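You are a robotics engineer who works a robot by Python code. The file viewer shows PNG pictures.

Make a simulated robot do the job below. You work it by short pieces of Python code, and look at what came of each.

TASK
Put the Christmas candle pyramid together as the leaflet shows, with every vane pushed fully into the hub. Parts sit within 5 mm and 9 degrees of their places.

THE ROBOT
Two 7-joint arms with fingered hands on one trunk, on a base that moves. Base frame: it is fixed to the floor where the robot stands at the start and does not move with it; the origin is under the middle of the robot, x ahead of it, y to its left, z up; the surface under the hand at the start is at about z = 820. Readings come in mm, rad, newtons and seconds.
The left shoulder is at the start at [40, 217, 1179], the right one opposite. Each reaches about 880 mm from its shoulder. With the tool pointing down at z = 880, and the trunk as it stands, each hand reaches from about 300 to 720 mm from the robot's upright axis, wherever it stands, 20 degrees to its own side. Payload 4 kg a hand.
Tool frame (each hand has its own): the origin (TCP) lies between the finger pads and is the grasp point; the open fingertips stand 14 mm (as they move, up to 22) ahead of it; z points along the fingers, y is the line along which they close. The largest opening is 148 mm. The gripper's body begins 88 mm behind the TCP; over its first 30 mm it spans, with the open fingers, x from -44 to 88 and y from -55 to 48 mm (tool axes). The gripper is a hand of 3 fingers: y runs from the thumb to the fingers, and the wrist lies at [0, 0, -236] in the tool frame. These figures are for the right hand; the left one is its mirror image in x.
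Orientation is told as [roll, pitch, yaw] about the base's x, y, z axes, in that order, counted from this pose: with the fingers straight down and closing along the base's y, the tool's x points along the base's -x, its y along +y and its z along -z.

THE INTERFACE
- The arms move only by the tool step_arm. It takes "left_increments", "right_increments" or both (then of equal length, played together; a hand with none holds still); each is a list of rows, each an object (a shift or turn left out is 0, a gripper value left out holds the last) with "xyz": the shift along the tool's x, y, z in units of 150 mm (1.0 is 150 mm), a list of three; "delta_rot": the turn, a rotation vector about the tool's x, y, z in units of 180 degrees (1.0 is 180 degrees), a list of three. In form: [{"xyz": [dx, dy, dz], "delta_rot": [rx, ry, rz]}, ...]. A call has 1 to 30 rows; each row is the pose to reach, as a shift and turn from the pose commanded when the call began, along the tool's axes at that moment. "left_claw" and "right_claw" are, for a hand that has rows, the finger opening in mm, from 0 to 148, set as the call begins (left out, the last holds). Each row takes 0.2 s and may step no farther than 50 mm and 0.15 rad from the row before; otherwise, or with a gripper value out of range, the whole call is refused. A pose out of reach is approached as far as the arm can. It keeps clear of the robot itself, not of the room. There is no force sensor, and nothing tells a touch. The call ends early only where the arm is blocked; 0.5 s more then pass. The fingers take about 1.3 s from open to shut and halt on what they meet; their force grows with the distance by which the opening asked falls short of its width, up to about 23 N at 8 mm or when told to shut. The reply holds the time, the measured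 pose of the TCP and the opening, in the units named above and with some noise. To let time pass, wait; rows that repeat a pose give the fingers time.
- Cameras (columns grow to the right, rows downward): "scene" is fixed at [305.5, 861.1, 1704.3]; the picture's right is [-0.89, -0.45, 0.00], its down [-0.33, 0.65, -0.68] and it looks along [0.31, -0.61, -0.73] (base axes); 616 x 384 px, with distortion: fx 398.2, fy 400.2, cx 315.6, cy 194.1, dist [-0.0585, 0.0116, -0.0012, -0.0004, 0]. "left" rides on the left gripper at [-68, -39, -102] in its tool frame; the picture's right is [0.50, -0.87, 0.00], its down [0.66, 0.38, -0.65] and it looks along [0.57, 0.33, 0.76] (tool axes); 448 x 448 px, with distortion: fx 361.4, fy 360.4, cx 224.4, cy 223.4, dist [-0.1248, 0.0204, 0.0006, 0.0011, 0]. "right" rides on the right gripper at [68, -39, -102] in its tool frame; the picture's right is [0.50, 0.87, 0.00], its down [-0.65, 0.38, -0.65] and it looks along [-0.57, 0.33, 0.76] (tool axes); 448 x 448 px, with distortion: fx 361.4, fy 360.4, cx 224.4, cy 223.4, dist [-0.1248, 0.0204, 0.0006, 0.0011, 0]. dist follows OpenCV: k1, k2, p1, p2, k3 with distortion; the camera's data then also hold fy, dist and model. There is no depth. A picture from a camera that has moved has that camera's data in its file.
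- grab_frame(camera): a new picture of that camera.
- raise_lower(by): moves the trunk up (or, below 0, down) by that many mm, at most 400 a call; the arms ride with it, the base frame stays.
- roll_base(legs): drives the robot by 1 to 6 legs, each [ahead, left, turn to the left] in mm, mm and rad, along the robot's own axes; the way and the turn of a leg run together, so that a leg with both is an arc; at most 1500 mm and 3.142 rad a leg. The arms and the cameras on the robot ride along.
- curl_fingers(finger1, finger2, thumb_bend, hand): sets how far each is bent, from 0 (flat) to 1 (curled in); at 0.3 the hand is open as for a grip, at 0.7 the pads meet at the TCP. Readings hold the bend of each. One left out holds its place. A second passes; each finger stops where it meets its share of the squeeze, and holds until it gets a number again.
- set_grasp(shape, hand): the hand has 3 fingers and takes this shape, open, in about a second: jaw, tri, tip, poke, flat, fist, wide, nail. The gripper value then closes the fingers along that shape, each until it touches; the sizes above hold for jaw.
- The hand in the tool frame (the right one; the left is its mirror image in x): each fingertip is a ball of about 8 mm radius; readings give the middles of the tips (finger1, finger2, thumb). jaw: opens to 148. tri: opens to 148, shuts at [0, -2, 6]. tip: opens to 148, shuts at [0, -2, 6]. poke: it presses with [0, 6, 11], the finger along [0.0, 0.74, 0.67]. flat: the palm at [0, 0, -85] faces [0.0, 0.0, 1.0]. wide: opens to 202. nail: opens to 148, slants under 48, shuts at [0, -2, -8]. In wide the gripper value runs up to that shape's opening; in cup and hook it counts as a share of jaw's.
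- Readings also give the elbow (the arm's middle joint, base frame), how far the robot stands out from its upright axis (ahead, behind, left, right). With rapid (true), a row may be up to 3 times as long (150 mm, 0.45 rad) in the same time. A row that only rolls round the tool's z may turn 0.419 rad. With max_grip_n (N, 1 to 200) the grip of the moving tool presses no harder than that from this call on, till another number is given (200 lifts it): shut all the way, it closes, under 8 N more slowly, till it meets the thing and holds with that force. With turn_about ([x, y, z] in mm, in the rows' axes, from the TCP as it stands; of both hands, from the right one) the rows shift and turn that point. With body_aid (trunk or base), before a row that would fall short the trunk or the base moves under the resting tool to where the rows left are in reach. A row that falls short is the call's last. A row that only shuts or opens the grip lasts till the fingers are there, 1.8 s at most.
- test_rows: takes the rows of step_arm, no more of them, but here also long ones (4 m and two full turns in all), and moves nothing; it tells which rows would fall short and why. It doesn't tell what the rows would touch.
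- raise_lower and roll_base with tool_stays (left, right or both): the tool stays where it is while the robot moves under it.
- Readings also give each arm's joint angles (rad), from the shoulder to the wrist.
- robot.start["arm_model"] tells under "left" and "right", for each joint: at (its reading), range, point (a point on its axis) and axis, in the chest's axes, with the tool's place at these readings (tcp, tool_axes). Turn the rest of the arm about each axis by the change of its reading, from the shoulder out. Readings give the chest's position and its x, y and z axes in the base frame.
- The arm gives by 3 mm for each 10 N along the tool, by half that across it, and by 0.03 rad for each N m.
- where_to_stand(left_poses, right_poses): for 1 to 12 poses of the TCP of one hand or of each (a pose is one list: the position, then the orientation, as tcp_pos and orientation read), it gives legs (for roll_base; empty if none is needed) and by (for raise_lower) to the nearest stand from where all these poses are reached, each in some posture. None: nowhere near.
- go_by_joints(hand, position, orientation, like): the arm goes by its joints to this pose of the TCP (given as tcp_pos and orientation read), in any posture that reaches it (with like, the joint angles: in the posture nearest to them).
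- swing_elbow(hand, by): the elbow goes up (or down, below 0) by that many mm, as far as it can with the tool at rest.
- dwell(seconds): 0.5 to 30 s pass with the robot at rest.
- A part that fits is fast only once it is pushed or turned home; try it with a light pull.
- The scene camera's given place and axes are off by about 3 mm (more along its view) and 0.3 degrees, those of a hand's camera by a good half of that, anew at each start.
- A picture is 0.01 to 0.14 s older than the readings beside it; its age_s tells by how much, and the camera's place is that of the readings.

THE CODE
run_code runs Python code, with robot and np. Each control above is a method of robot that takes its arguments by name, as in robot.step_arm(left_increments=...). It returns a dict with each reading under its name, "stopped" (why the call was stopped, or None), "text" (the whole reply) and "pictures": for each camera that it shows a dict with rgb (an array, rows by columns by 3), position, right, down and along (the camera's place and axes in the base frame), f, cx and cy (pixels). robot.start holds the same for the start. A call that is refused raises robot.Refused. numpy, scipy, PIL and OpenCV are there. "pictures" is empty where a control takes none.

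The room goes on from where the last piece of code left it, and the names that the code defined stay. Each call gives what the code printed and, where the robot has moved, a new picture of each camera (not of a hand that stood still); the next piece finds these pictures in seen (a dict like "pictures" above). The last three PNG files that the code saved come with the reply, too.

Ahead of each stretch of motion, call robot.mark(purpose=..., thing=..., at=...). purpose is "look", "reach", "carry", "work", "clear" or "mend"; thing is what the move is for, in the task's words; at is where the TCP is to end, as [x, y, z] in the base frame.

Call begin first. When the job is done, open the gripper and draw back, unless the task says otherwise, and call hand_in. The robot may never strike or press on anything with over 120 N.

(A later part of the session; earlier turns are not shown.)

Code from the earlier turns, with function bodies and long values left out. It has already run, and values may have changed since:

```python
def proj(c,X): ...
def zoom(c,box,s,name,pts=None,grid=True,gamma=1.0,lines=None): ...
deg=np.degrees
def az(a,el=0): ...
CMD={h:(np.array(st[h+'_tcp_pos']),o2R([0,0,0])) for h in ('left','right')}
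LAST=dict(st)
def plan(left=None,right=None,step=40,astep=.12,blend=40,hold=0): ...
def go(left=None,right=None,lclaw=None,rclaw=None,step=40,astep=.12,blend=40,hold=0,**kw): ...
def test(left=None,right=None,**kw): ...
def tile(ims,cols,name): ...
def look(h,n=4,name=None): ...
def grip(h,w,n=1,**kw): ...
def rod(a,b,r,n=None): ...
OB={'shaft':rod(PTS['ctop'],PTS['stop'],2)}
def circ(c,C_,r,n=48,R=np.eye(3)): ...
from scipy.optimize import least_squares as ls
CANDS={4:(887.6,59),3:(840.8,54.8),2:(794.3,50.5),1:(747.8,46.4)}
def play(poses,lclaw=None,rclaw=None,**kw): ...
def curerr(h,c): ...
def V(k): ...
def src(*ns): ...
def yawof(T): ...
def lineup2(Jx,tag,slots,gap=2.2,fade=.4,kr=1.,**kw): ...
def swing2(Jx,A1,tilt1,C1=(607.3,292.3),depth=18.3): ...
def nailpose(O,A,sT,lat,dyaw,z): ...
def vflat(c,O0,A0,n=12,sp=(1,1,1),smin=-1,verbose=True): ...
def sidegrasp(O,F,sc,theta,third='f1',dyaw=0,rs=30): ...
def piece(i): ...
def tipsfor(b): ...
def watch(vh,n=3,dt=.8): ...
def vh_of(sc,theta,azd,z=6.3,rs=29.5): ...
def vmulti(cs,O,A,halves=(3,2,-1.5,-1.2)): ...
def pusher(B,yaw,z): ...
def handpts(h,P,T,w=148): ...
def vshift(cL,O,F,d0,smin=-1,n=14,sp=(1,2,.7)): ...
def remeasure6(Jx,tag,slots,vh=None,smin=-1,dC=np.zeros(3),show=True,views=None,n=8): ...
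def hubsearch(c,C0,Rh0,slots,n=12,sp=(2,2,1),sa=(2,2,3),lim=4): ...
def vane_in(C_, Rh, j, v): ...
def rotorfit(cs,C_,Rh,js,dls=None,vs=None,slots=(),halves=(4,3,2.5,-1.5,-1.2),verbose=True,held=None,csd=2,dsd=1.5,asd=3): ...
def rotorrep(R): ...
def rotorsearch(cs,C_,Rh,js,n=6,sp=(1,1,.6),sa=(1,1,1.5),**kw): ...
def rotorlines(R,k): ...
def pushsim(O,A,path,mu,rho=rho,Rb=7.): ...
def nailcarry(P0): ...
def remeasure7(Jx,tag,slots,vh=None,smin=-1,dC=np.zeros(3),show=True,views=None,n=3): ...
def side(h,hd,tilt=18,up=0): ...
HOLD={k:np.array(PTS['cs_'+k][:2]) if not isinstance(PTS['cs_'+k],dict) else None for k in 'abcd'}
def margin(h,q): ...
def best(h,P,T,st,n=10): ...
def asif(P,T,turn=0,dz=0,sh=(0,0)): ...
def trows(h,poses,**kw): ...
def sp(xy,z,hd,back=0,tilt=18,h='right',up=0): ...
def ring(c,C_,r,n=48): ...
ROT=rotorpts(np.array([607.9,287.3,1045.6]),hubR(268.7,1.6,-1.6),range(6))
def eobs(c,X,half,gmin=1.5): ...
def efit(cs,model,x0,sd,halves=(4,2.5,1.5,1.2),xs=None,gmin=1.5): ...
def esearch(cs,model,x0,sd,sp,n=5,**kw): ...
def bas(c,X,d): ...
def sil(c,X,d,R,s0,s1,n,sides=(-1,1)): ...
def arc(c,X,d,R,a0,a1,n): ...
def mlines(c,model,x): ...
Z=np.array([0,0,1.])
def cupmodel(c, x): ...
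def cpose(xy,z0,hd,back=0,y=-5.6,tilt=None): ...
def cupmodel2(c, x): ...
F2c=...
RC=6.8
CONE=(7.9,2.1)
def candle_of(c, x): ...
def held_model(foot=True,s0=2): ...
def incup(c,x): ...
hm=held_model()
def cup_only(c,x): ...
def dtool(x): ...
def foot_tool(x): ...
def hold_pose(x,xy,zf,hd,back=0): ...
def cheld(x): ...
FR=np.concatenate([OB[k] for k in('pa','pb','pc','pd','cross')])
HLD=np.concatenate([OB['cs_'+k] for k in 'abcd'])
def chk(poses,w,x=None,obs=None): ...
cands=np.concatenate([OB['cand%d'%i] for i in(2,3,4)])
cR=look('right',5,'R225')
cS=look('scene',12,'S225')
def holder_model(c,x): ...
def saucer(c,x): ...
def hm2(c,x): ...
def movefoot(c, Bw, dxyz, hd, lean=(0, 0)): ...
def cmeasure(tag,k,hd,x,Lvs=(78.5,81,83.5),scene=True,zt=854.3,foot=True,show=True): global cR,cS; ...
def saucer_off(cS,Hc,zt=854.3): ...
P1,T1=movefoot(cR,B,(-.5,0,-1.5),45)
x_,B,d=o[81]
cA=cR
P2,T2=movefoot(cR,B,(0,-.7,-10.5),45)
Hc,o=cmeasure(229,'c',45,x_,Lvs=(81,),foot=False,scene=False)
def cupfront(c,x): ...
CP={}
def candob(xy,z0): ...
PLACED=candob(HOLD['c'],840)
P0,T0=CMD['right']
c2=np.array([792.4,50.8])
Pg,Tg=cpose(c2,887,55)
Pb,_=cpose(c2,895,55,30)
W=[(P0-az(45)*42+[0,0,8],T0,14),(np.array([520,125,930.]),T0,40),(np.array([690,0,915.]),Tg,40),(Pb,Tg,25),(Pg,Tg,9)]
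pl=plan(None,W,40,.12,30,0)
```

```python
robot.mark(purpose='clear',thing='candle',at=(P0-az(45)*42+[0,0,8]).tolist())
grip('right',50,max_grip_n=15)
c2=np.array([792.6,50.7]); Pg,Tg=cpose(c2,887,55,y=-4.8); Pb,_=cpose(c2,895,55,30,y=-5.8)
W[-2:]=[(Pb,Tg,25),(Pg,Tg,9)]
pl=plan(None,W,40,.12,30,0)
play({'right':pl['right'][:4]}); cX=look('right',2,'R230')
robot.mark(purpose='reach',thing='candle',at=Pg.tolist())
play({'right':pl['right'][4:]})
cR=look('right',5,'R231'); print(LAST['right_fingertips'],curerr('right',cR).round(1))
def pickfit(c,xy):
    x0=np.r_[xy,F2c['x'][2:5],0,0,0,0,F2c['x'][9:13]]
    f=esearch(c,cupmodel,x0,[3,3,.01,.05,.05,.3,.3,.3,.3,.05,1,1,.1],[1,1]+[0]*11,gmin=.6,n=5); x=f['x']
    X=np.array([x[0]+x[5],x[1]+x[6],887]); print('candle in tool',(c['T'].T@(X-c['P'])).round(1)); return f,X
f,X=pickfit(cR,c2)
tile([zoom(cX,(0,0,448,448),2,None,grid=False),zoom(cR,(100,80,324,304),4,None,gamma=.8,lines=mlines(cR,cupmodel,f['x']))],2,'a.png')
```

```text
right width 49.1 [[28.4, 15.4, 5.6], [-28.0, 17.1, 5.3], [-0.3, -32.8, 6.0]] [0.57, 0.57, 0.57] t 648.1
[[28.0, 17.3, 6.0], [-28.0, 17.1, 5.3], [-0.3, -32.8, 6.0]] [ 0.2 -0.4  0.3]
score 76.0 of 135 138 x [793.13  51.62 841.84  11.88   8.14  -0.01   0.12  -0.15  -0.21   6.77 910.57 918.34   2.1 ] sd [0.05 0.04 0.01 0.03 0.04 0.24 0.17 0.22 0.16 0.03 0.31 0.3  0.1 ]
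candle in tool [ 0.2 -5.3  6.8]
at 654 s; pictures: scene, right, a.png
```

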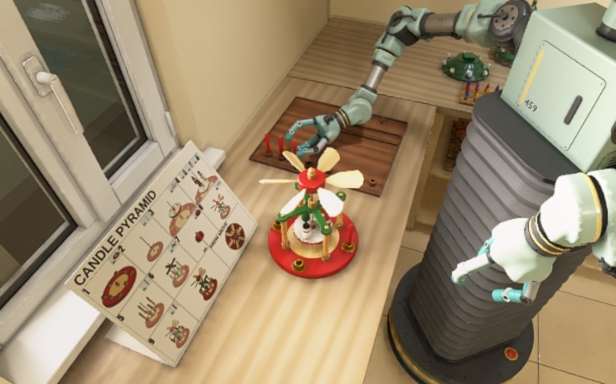

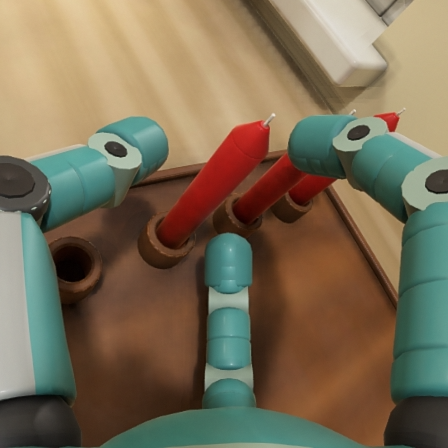

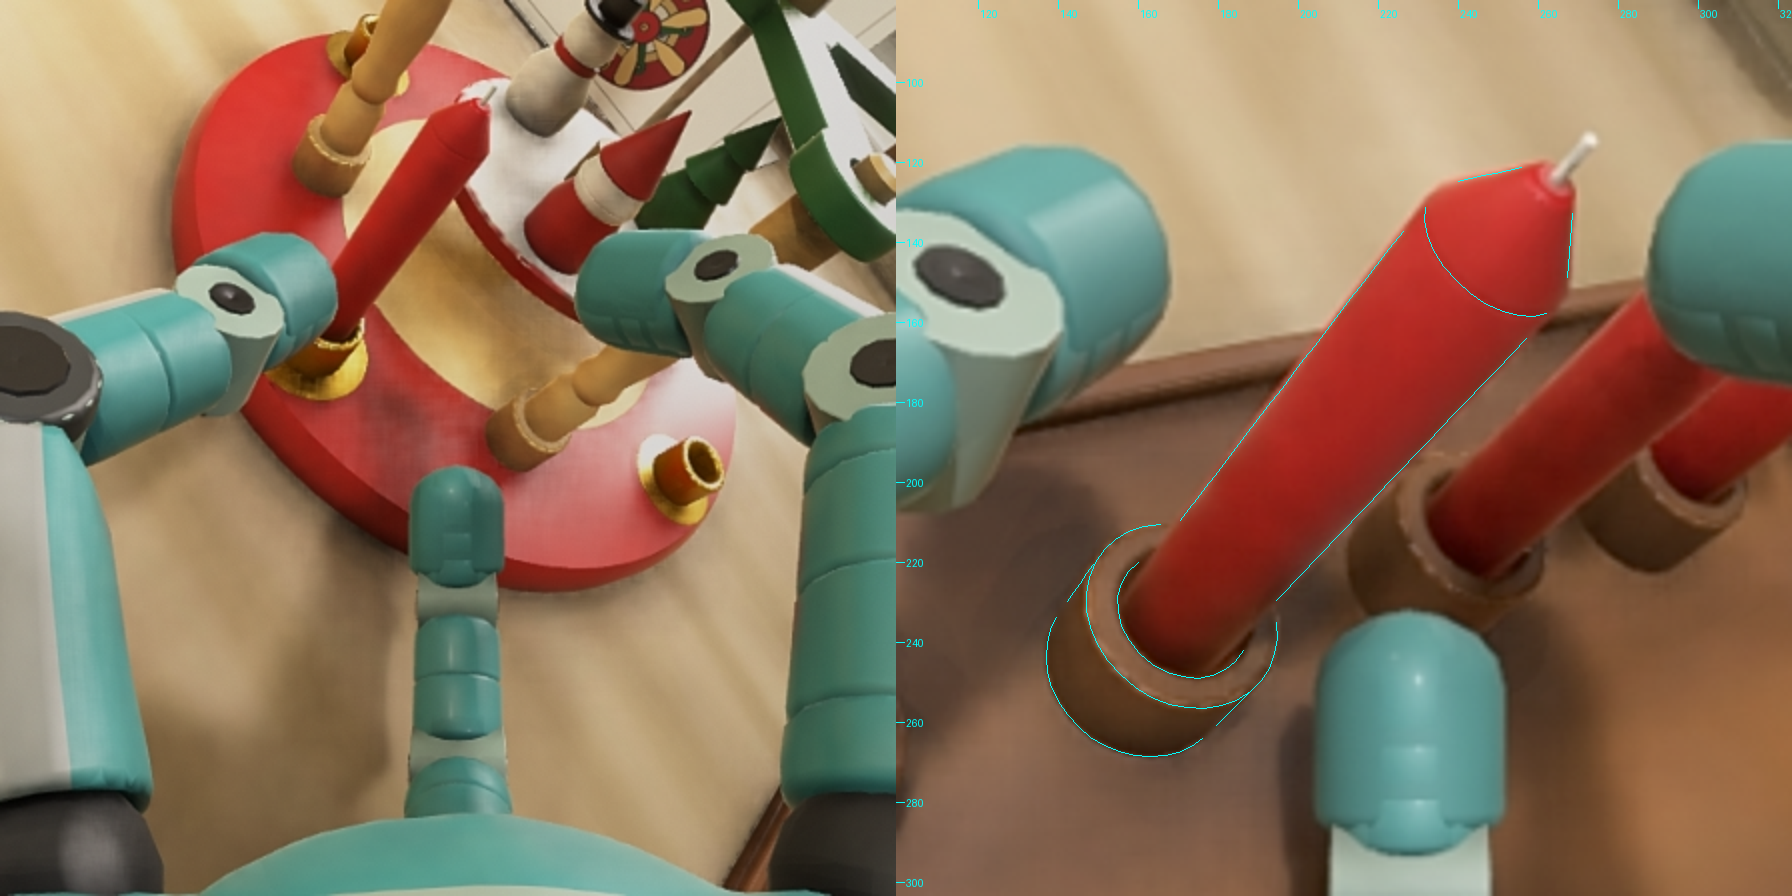

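```python
P0,T0=CMD['right']
go(right=[(P0+az(55)*1.5,T0,3)],rclaw=0,max_grip_n=8,hold=4)
cIn=look('right',2,'R232'); print(LAST['right_fingertips'],LAST['right_width'],LAST['time'])
assert 14<LAST['right_width']<24
P0,T0=CMD['right']
robot.mark(purpose='carry',thing='candle',at=(P0+[-8,2,45]).tolist())
go(right=[(P0+[0,0,18],T0,8),(P0+[-8,2,45],T0,15)],blend=6)
cR=look('right',5,'R233'); print(LAST['right_fingertips'])
H1=esearch(cR,hm,[-4.7,4.,1.5,18,22.5,82],[1,.6,3,3,2,.01],[.3,0,.6,.7,.5,0],gmin=.6,n=6)
tile([zoom(cIn,(125,110,295,280),5,None,gamma=.7),zoom(cR,(125,110,295,280),5,None,gamma=.7,lines=mlines(cR,hm,H1['x']))],2,'a.png')
```

```text
[[12.2, 8.8, 6.0], [-15.1, 9.2, 4.3], [0.1, -15.4, 6.0]] 15.8 655.4
[[9.9, 5.1, 5.0], [-13.3, 7.1, 3.8], [0.2, -15.1, 4.6]]
score 18.5 of 50 88 x [-5.29  3.18  1.31 16.85 23.44 82.  ] sd [0.19 0.41 0.14 0.2  0.31 0.01]
at 657 s; pictures: scene, right, a.png
```

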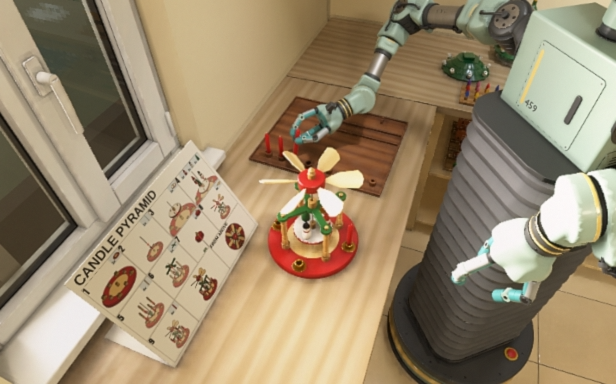

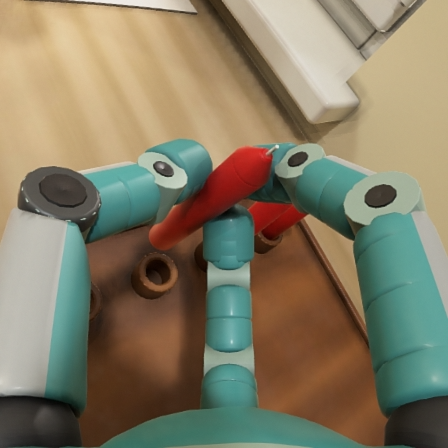

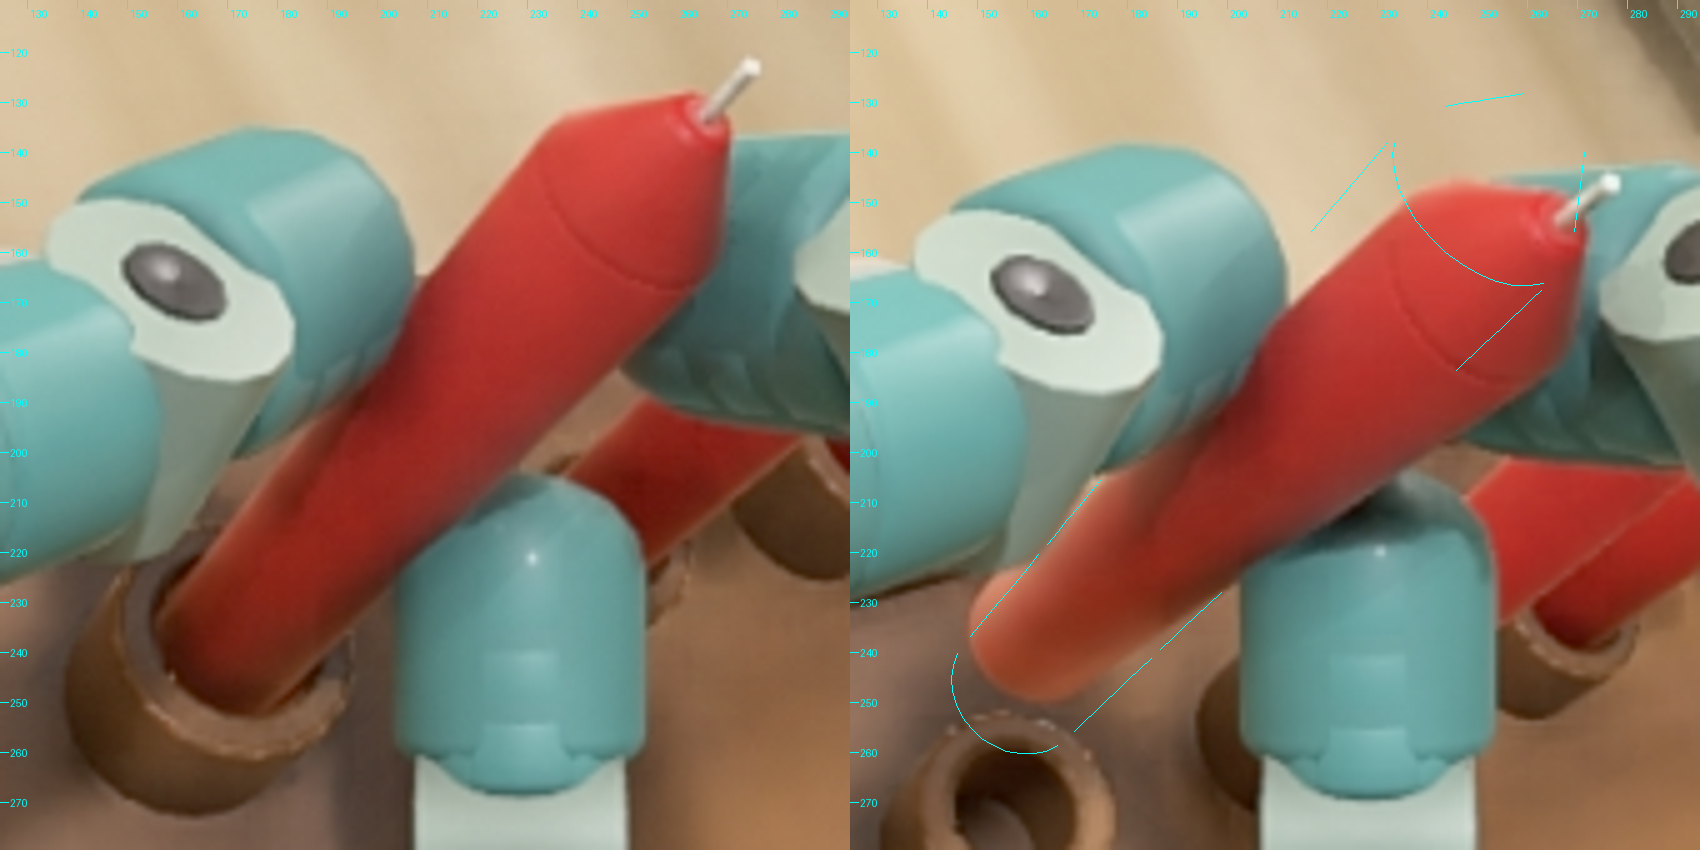

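```python
def corners(c,pc,pf,Lc=82):
    # rough pose from the wick's foot pixel and the lowest pixel of the foot
    def f(x):
        B,d=candle_of(c,np.r_[x,Lc]); fr,l,D=bas(c,B,d)
        return np.r_[proj(c,B+d*(Lc+CONE[0]))-pc,proj(c,B+fr*RC)-pf,(x[0]+4.8)/1.5,(x[1]-3.5)/2]
    return ls(f,[-4.8,3.5,2,20,21]).x
xi=corners(cR,np.array([266,154.]),np.array([153.5,245.])); print(xi.round(1))
H1=esearch(cR,hm,np.r_[xi,82],[2,2,4,4,3,.01],[.3,.3,.6,.7,.5,0],gmin=.6,n=8)
c2_=look('right',5,'R234'); H1b=esearch(c2_,hm,H1['x'],[2,2,4,4,3,.01],[.1,.1,.2,.2,.2,0],gmin=.6,n=2); print(robot.grab_frame(camera='right')['time'])
tile([zoom(cR,(125,110,295,280),5,None,gamma=.7,lines=mlines(cR,hm,H1['x'])),zoom(c2_,(125,110,295,280),5,None,gamma=.7,lines=mlines(c2_,hm,H1['x']))],2,'a.png')
```

```text
[-3.2  2.   1.8 24.9 20.6]
score 54.2 of 83 88 x [-4.42 -0.06  2.02 25.73 22.1  82.  ] sd [0.11 0.2  0.06 0.1  0.19 0.01]
score 53.8 of 84 88 x [-4.49 -0.21  1.99 25.79 22.26 82.  ] sd [0.1  0.2  0.06 0.1  0.19 0.01]
Traceback (most recent call last):
  File "code399", line 9, in <module>
    c2_=look('right',5,'R234'); H1b=esearch(c2_,hm,H1['x'],[2,2,4,4,3,.01],[.1,.1,.2,.2,.2,0],gmin=.6,n=2); print(robot.grab_frame(camera='right')['time'])
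                                                                                                                  ~~~~~~~~~~~~~~~~~~~~~~~~~~~~~~~~^^^^^^^^
KeyError: 'time'
at 657 s; pictures: none, as the robot has not moved
```

```python
LC=82.3; xh=H1['x'].copy(); HOLD['a']=np.array([617.5,191.1]); HOLD['b']=np.array([705.5,302.4])
cands=np.concatenate([OB['cand%d'%i] for i in(3,4)])
W=[(*hold_pose(xh,HOLD['a']+[20,-8],878,70,25),40),(*hold_pose(xh,HOLD['a'],868,70),16),(*hold_pose(xh,HOLD['a'],859.5,70),3)]
pl=plan(None,W,40,.1,25,0); chk(pl['right'],20,xh,obs=dict(rot=ROT,frame=FR,hold=HLD,cands=cands,placed=PLACED)); test(right=W)
```

```text
rot 27 [161, 134, 105, 79, 58, 42, 35, 28, 27, 27, 27, 27]
frame 27 [171, 144, 118, 96, 78, 57, 44, 31, 27, 27, 27, 27]
hold 2 [177, 151, 121, 88, 57, 32, 21, 12, 8, 5, 3, 2]
cands 42 [42, 69, 99, 130, 160, 188, 197, 206, 208, 208, 208, 208]
placed 99 [291, 261, 228, 196, 163, 130, 116, 103, 99, 99, 99, 99]
12 rows: every row is in reach
right fingertips at the last pose, as now bent (base frame): [[630.0, 196.0, 926.0], [629.0, 185.0, 906.0], [609.0, 199.0, 917.0]]
at 657 s; pictures: scene
```

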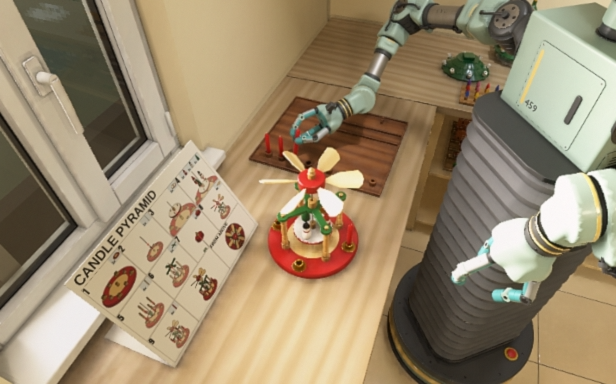

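```python
robot.mark(purpose='carry',thing='candle',at=W[-1][0].tolist())
play(pl)
def cmeasure(tag,k,hd,x,zt=854.3,foot=True,wide=1):
    global cR,cS
    cR=look('right',6,'R%s'%tag)
    f=esearch(cR,hm2,[*HOLD[k],zt,1],[3,3,.01,.01],[1.2,1.2,0,0],n=6,gmin=1,halves=(3,2,1.5,1.2)); Hc=f['x'][:3]
    m=held_model(foot); h0=esearch(cR,m,np.r_[x[:5],LC],[1.5,1.5,3,3,2,.01] if foot else [.3,.3,.3,.3,2,.01],np.array([.3,.3,.6,.9,.5,0])*wide*(1 if foot else .3),gmin=.6,n=8)
    B,d=candle_of(cR,h0['x']); e=B-Hc; rel=np.array([e@az(hd),e@az(hd+90),e[2]]); lean=deg(np.array([d@az(hd),d@az(hd+90)]))
    print('foot-holder ahead,left,up',rel.round(1),'lean',lean.round(1),'err',curerr('right',cR).round(1),LAST['right_fingertips'])
    u_=proj(cR,Hc).astype(int); bx=(u_[0]-45,u_[1]-45,u_[0]+45,u_[1]+45); L=mlines(cR,m,h0['x'])+mlines(cR,hm2,f['x'])+[circ(cR,Hc,7.5)]
    tile([zoom(cR,bx,9,None,gamma=.7),zoom(cR,(110,110,300,300),4,None,gamma=.7,lines=L)],2,'a.png')
    return dict(c=cR,x=h0['x'],B=B,d=d,Hc=Hc,rel=rel,lean=lean,hd=hd,k=k)
M=cmeasure(235,'a',70,xh,wide=1.5)
```

```text
score 49.6 of 65 68 x [617.18 191.86 854.3    1.01] sd [0.04 0.04 0.01 0.  ]
score 22.3 of 73 88 x [-6.99 -3.57  2.36 30.5  25.88 82.3 ] sd [0.15 0.25 0.1  0.13 0.29 0.01]
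foot-holder ahead,left,up [ 1.7  2.4 11.2] lean [-5.  -0.3] err [ 0.4  0.5 -0.1] [[9.9, 5.1, 5.0], [-14.3, 8.8, 3.9], [-0.3, -13.6, 5.0]]
at 660 s; pictures: scene, right, a.png
```

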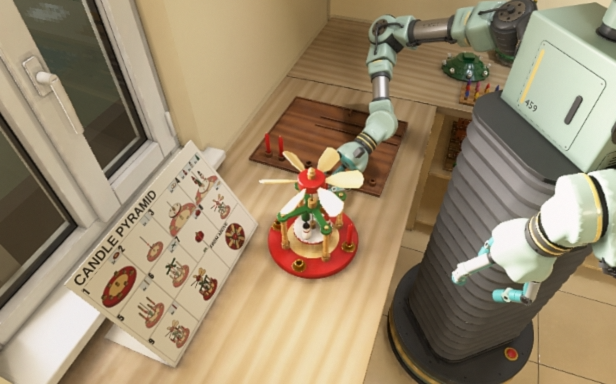

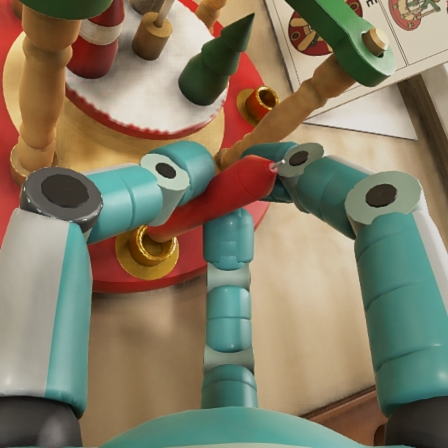

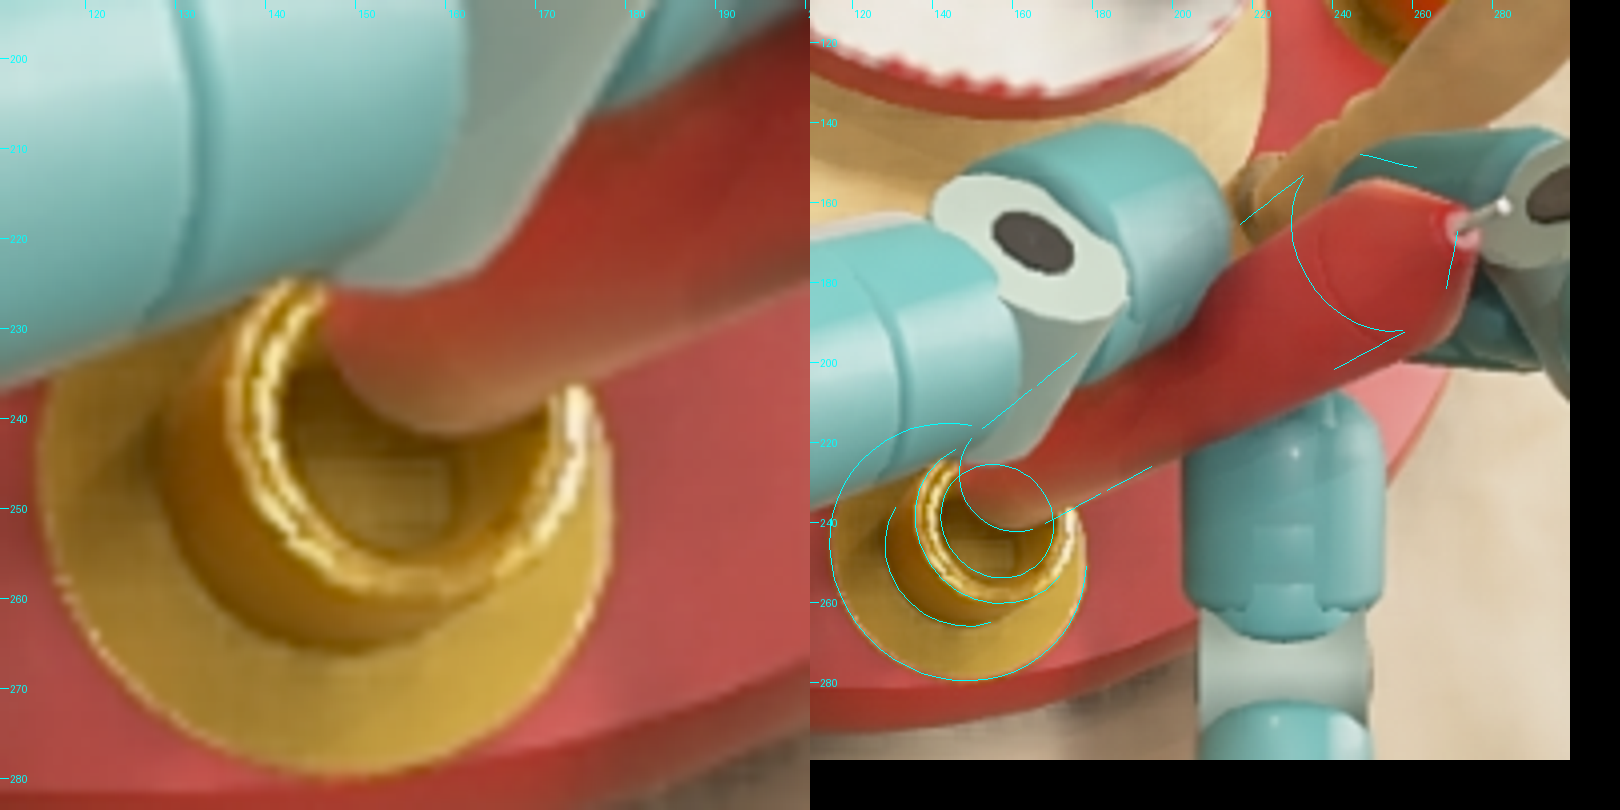

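```python
xi=corners(cR,np.array([272.3,166.5]),np.array([151.5,238.5])); print(xi.round(1))
def hm3(c,x):
    B,d=candle_of(c,x); Lc=x[5]; cb=B+d*Lc; top=cb+d*CONE[0]; f,l,D=bas(c,B,d)
    cone=[np.linspace(cb+RC*(f*np.cos(2.1)+k*l*np.sin(2.1)),top+CONE[1]*(f*np.cos(2.1)+k*l*np.sin(2.1)),8)[1:-1] for k in(-1,1)]
    sL,sR=sil(c,B,d,RC,0,Lc,42); 
    if proj(c,sL[20])[1]>proj(c,sR[20])[1]: sL,sR=sR,sL
    return [sL[35:41],sR[1:20],sR[32:41],arc(c,cb,d,RC,-70,70,14),arc(c,B,d,RC,-60,75,14),arc(c,top,d,CONE[1],-90,90,8)]+cone
H=esearch(cR,hm3,np.r_[xi,LC],[2,2.5,4,5,3,.01],[.3,.5,.6,.9,.5,0],gmin=.6,n=10)
B,d=candle_of(cR,H['x']); e=B-M['Hc']; print(np.round([e@az(70),e@az(160),e[2]],1),deg(np.array([d@az(70),d@az(160)])).round(1))
tile([zoom(cR,(125,140,295,270),7,None,gamma=.7,lines=mlines(cR,hm3,H['x']))],1,'a.png')
```

```text
[-1.9  0.1  4.4 28.5 20.3]
score 47.5 of 75 82 x [-4.05 -1.91  4.83 30.18 22.75 82.3 ] sd [0.12 0.17 0.07 0.08 0.19 0.01]
[3.1 2.1 7.5] [-4.7 -2.8]
at 660 s; pictures: a.png
```

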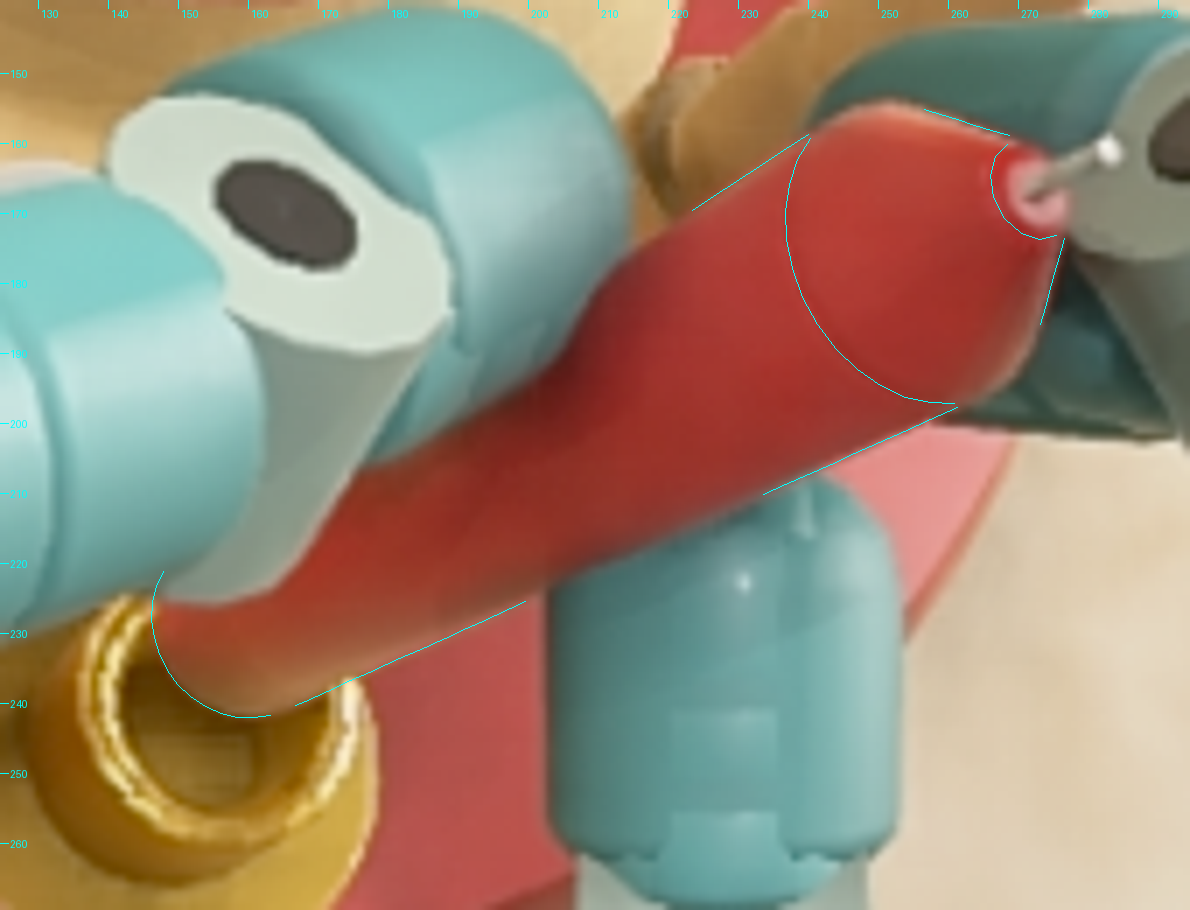

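```python
def cmeasure(tag,k,hd,x,zt=854.3,foot=True,wide=1,n=10):
    global cR,cS
    cR=look('right',6,'R%s'%tag)
    f=esearch(cR,hm2,[*HOLD[k],zt,1],[3,3,.01,.01],[1.2,1.2,0,0],n=6,gmin=1,halves=(3,2,1.5,1.2)); Hc=f['x'][:3]
    m=hm3 if foot else (lambda c,x:[l if i!=1 else l[10:] for i,l in enumerate(hm3(c,x)) if i!=4])
    h0=esearch(cR,m,np.r_[x[:5],LC],[1.5,1.5,3,3,2,.01] if foot else [1,1,1.5,1.5,2,.01],np.array([.3,.5,.6,.9,.5,0])*wide,gmin=.6,n=n)
    B,d=candle_of(cR,h0['x']); e=B-Hc; rel=np.array([e@az(hd),e@az(hd+90),e[2]]); lean=deg(np.array([d@az(hd),d@az(hd+90)]))
    print('foot-holder ahead,left,up',rel.round(1),'lean',lean.round(1),'err',curerr('right',cR).round(1),LAST['right_fingertips'],LAST['time'])
    u_=proj(cR,Hc).astype(int); bx=(u_[0]-45,u_[1]-45,u_[0]+45,u_[1]+45); L=mlines(cR,m,h0['x'])+mlines(cR,hm2,f['x'])+[circ(cR,Hc,7.5)]
    tile([zoom(cR,bx,9,None,gamma=.7),zoom(cR,(110,110,300,300),4,None,gamma=.7,lines=L)],2,'a.png')
    return dict(c=cR,x=h0['x'],B=B,d=d,Hc=Hc,rel=rel,lean=lean,hd=hd,k=k)
P1,T1=movefoot(cR,B,(-3.5,-2.3,-4.3),70,(3.8,2.4)); chk([(P1,T1),(P1-[0,0,18],T1)],20,H['x'],obs=dict(rot=ROT,frame=FR))
robot.mark(purpose='carry',thing='candle',at=P1.tolist())
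go(right=[(P1,T1,3)],astep=.04)
M=cmeasure(236,'a',70,H['x']+[0,-.3,.5,1,0,0])
```

```text
rot 23 [23, 29]
frame 26 [26, 26]
score 37.5 of 56 68 x [616.7  188.37 854.3    1.01] sd [0.05 0.05 0.01 0.  ]
score 39.6 of 77 82 x [-2.28 -2.16  7.45 32.89 22.69 82.3 ] sd [0.16 0.17 0.09 0.09 0.25 0.01]
foot-holder ahead,left,up [2.2 0.2 2.8] lean [-3.1 -2.6] err [-0.8 -1.6 -0.5] [[10.8, 4.9, 5.0], [-14.1, 7.9, 4.9], [-0.2, -11.9, 5.5]] 661.4
at 662 s; pictures: scene, right, a.png
```

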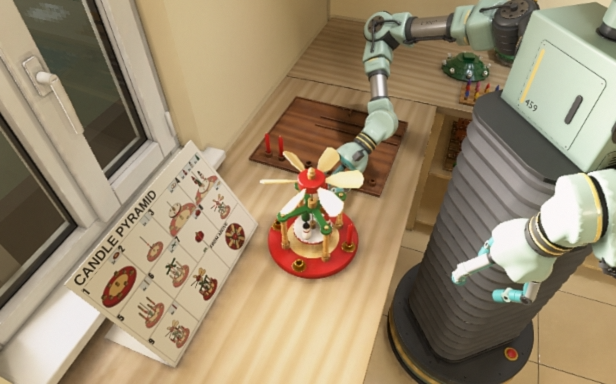

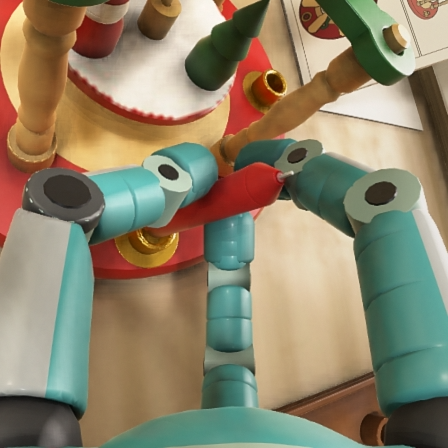

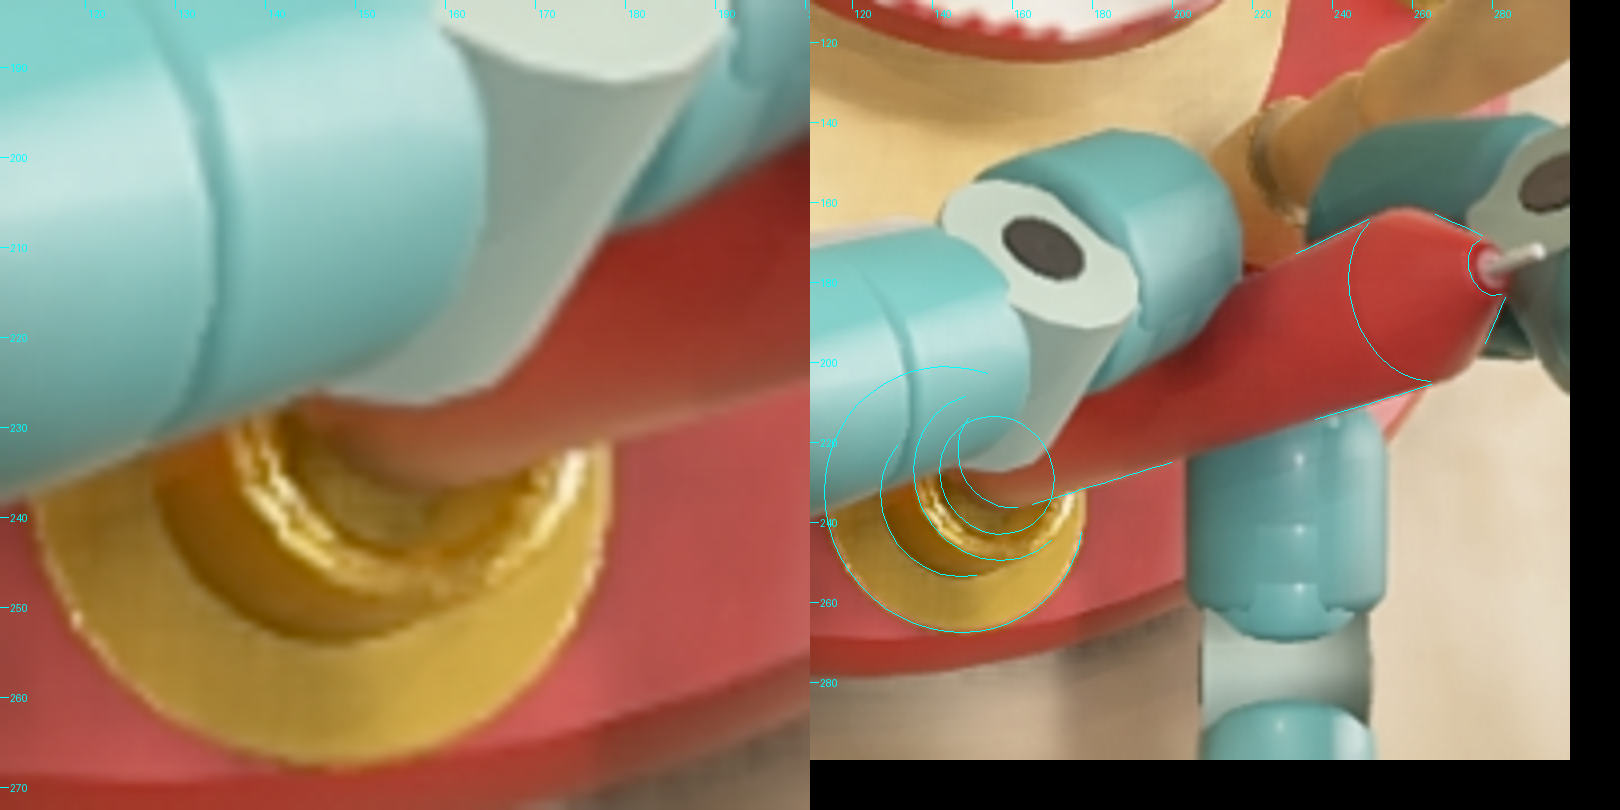

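```python
B=M['B']; cR=M['c']
rows=[movefoot(cR,B,dv,70) for dv in((-2.9,-.3,-.6),(-3.2,-.3,-3.2),(-3.3,-.3,-6.2),(-3.3,-.3,-9))]
robot.mark(purpose='carry',thing='candle',at=rows[-1][0].tolist())
play({'right':rows})
M=cmeasure(237,'a',70,M['x']+[.7,0,1,1,0,0],foot=False,wide=1.5,n=14)
```

```text
score 31.5 of 46 68 x [616.21 191.12 854.3    1.02] sd [0.05 0.06 0.01 0.  ]
score 32.3 of 53 58 x [-2.83 -3.39  9.03 33.36 22.67 82.3 ] sd [0.31 0.3  0.61 0.45 0.23 0.01]
foot-holder ahead,left,up [-1.   2.2 -5.7] lean [-3.6 -4.2] err [-0.7  0.4 -0. ] [[8.3, 4.9, 4.0], [-13.7, 9.3, 4.8], [-0.4, -13.4, 3.3]] 663.4
at 665 s; pictures: scene, right, a.png
```

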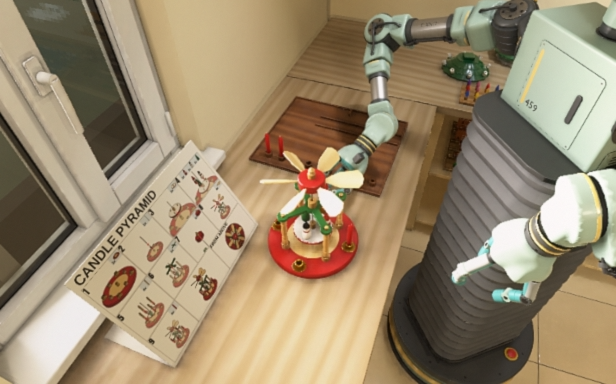

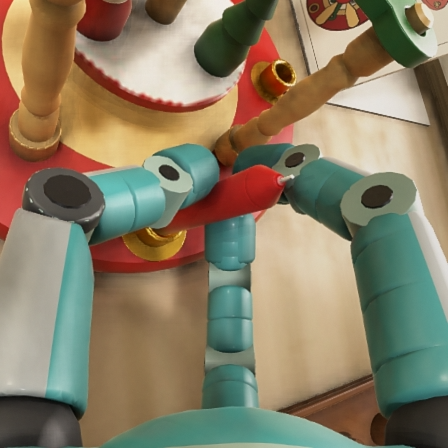

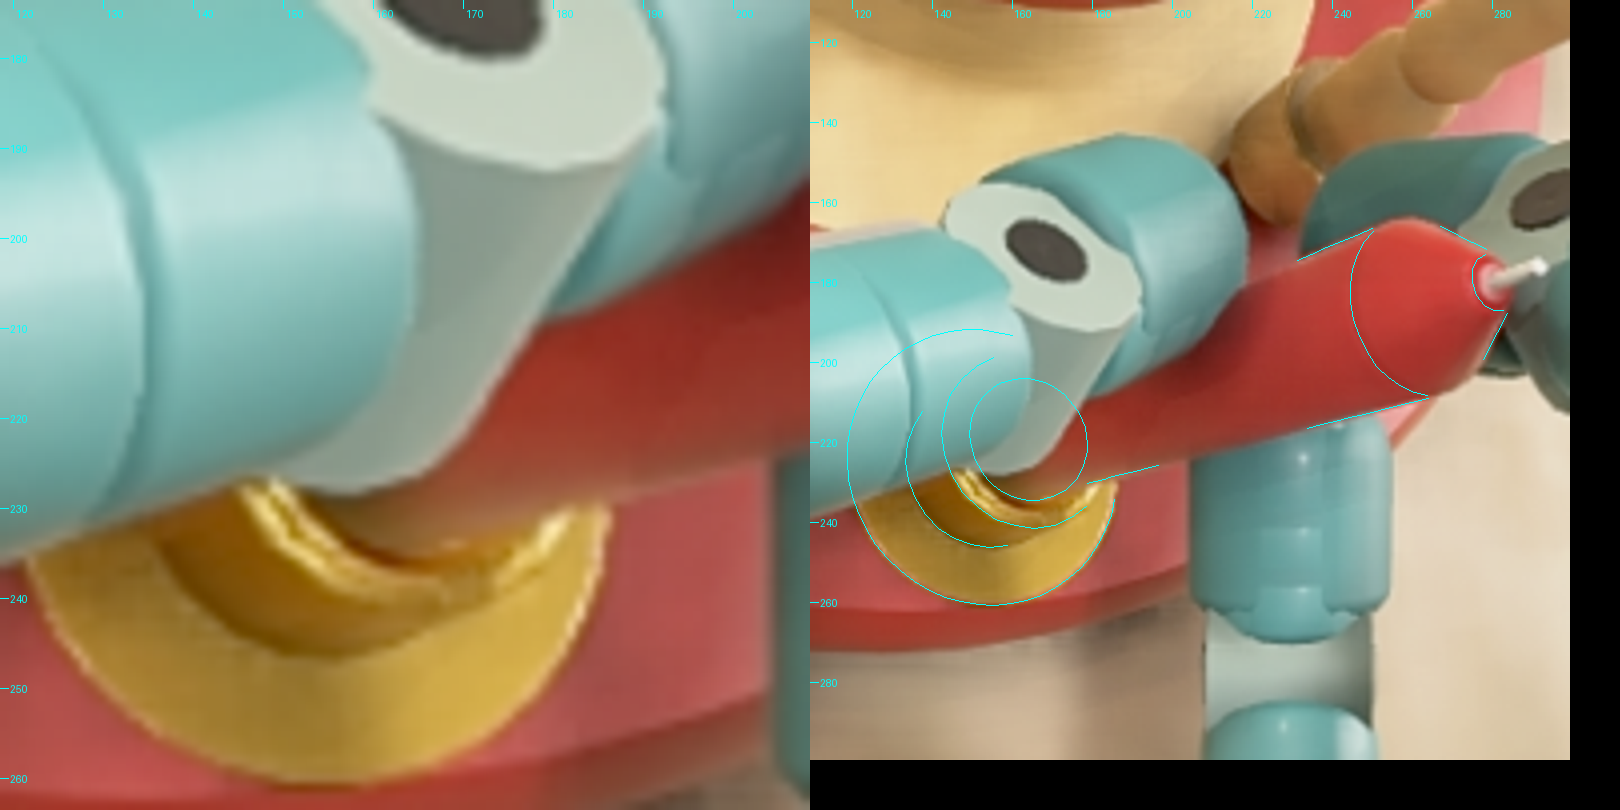

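```python
B=M['B']; cR=M['c']; Bp=np.r_[M['Hc'][:2],B[2]]
P1,T1=movefoot(cR,Bp,(0,0,-2.5),70,(2.6,3.)); P2,T2=movefoot(cR,Bp,(0,0,-8.8),70,(3.2,3.6)); chk([(P1,T1),(P2,T2)],50,None,obs=dict(rot=ROT,frame=FR))
robot.mark(purpose='carry',thing='candle',at=P2.tolist())
go(right=[(P1,T1,2.5),(P2,T2,2.2)],astep=.035,blend=1)
M=cmeasure(238,'a',70,M['x'],foot=False,wide=1.5,n=14)
```

```text
rot 28 [28, 30]
frame 15 [15, 15]
score 31.4 of 46 68 x [617.26 191.62 854.3    1.01] sd [0.06 0.05 0.01 0.  ]
score 28.4 of 54 58 x [-3.64 -3.27  8.72 31.94 23.68 82.3 ] sd [0.32 0.34 0.59 0.49 0.23 0.01]
foot-holder ahead,left,up [ -2.4   3.1 -11.9] lean [ 0.7 -0.7] err [-0.2  1.   1.5] [[8.6, 7.1, 4.8], [-13.4, 9.0, 3.9], [-0.5, -13.0, 5.0]] 666.8
at 668 s; pictures: scene, right, a.png
```

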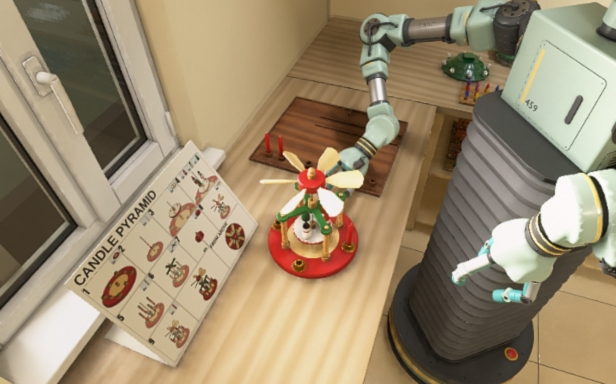

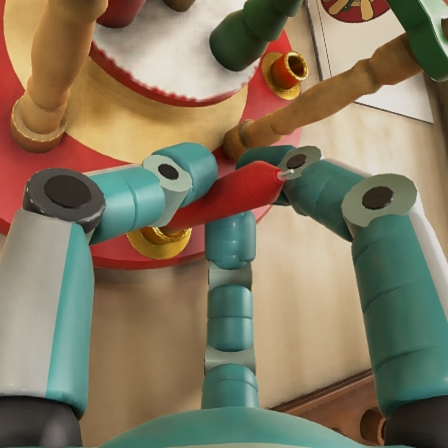

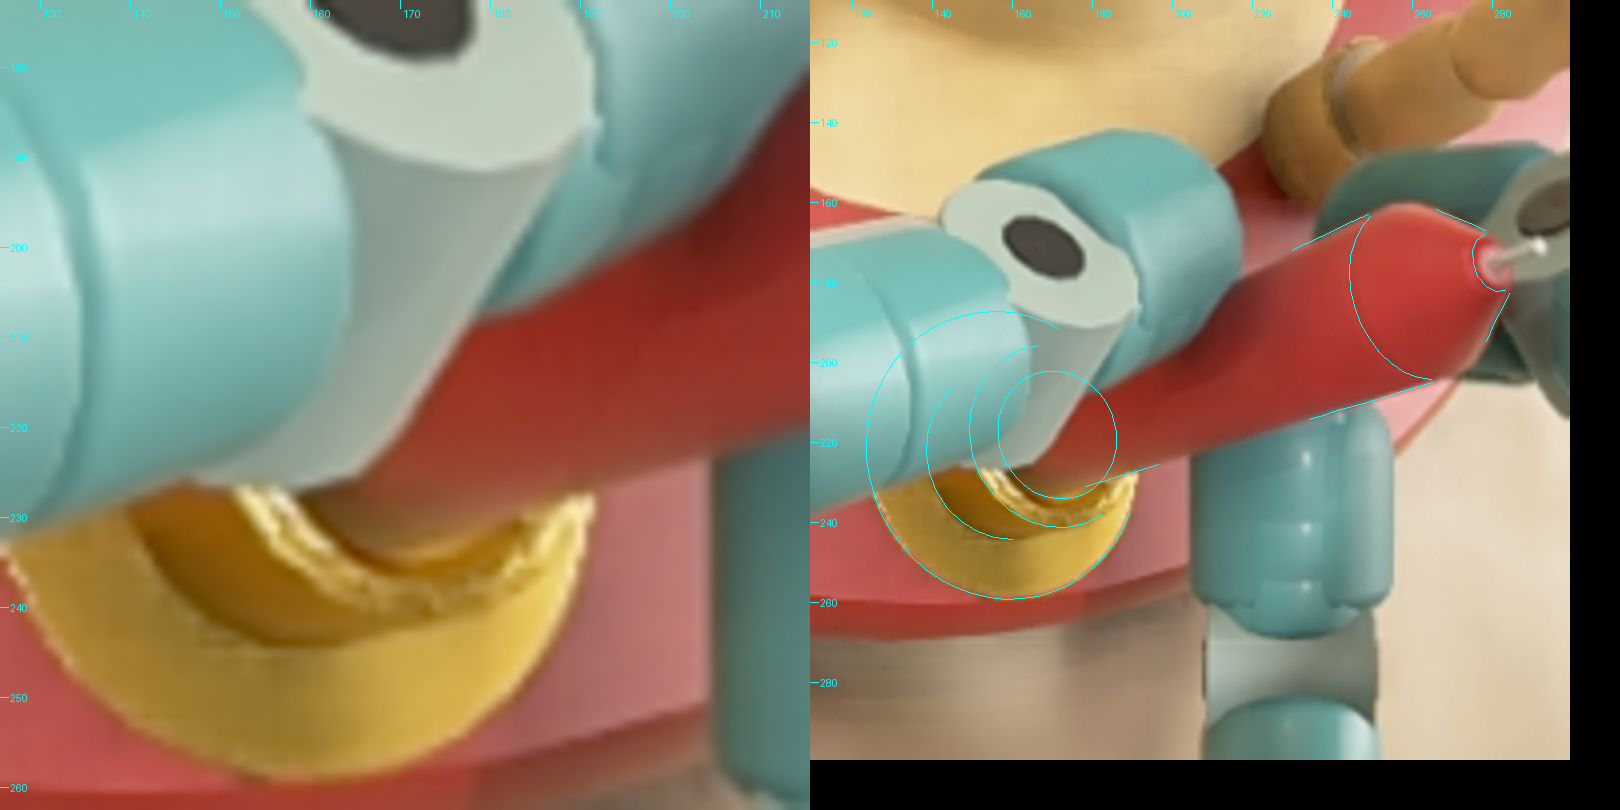

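```python
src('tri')
tile([zoom(V('R221'),(220,0,360,80),5,None),zoom(V('R233'),(230,40,400,140),4,None),zoom(V('R231'),(260,20,420,110),4,None),zoom(cS,(150,100,300,260),4,None)],2,'a.png')
for turn,dz in((0,-150),(0,-200),(0,-250),(.15,-150),(.3,-100)):
  for tl in(12,):
    for hq in(128,135):
        ps=[sp((640,90),930,70,0,tl),sp(CANDS[3],895,55,40,tl),sp(CANDS[3],890,55,0,tl),sp(CANDS[3],935,55,0,tl),sp((770,190),940,80,0,tl),sp(HOLD['b'],930,hq,50,tl),sp(HOLD['b'],920,hq,0,tl),sp(HOLD['b'],900,hq,0,tl)]
        print(turn,dz,tl,hq,trows('right',ps,turn=turn,dz=dz)[:200])
```

```text
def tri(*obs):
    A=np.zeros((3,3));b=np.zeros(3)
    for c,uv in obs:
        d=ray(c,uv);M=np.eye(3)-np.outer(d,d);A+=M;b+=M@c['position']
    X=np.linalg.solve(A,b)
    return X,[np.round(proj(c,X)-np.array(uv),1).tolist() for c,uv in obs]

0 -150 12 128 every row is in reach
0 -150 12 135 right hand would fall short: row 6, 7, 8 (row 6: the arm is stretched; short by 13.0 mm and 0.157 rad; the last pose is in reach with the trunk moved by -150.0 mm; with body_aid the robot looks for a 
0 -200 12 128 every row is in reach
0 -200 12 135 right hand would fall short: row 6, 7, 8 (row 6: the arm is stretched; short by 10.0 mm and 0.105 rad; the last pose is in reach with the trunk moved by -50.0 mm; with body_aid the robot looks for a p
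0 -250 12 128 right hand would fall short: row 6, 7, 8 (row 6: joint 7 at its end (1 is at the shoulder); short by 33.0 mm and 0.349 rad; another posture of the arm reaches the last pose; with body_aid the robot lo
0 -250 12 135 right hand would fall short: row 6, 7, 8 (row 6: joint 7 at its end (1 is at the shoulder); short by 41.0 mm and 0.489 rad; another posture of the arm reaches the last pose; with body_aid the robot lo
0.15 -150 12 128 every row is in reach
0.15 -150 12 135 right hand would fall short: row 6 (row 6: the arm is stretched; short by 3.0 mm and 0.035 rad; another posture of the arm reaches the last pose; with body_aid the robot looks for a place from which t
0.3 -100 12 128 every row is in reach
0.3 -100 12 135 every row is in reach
at 668 s; pictures: scene, a.png
```

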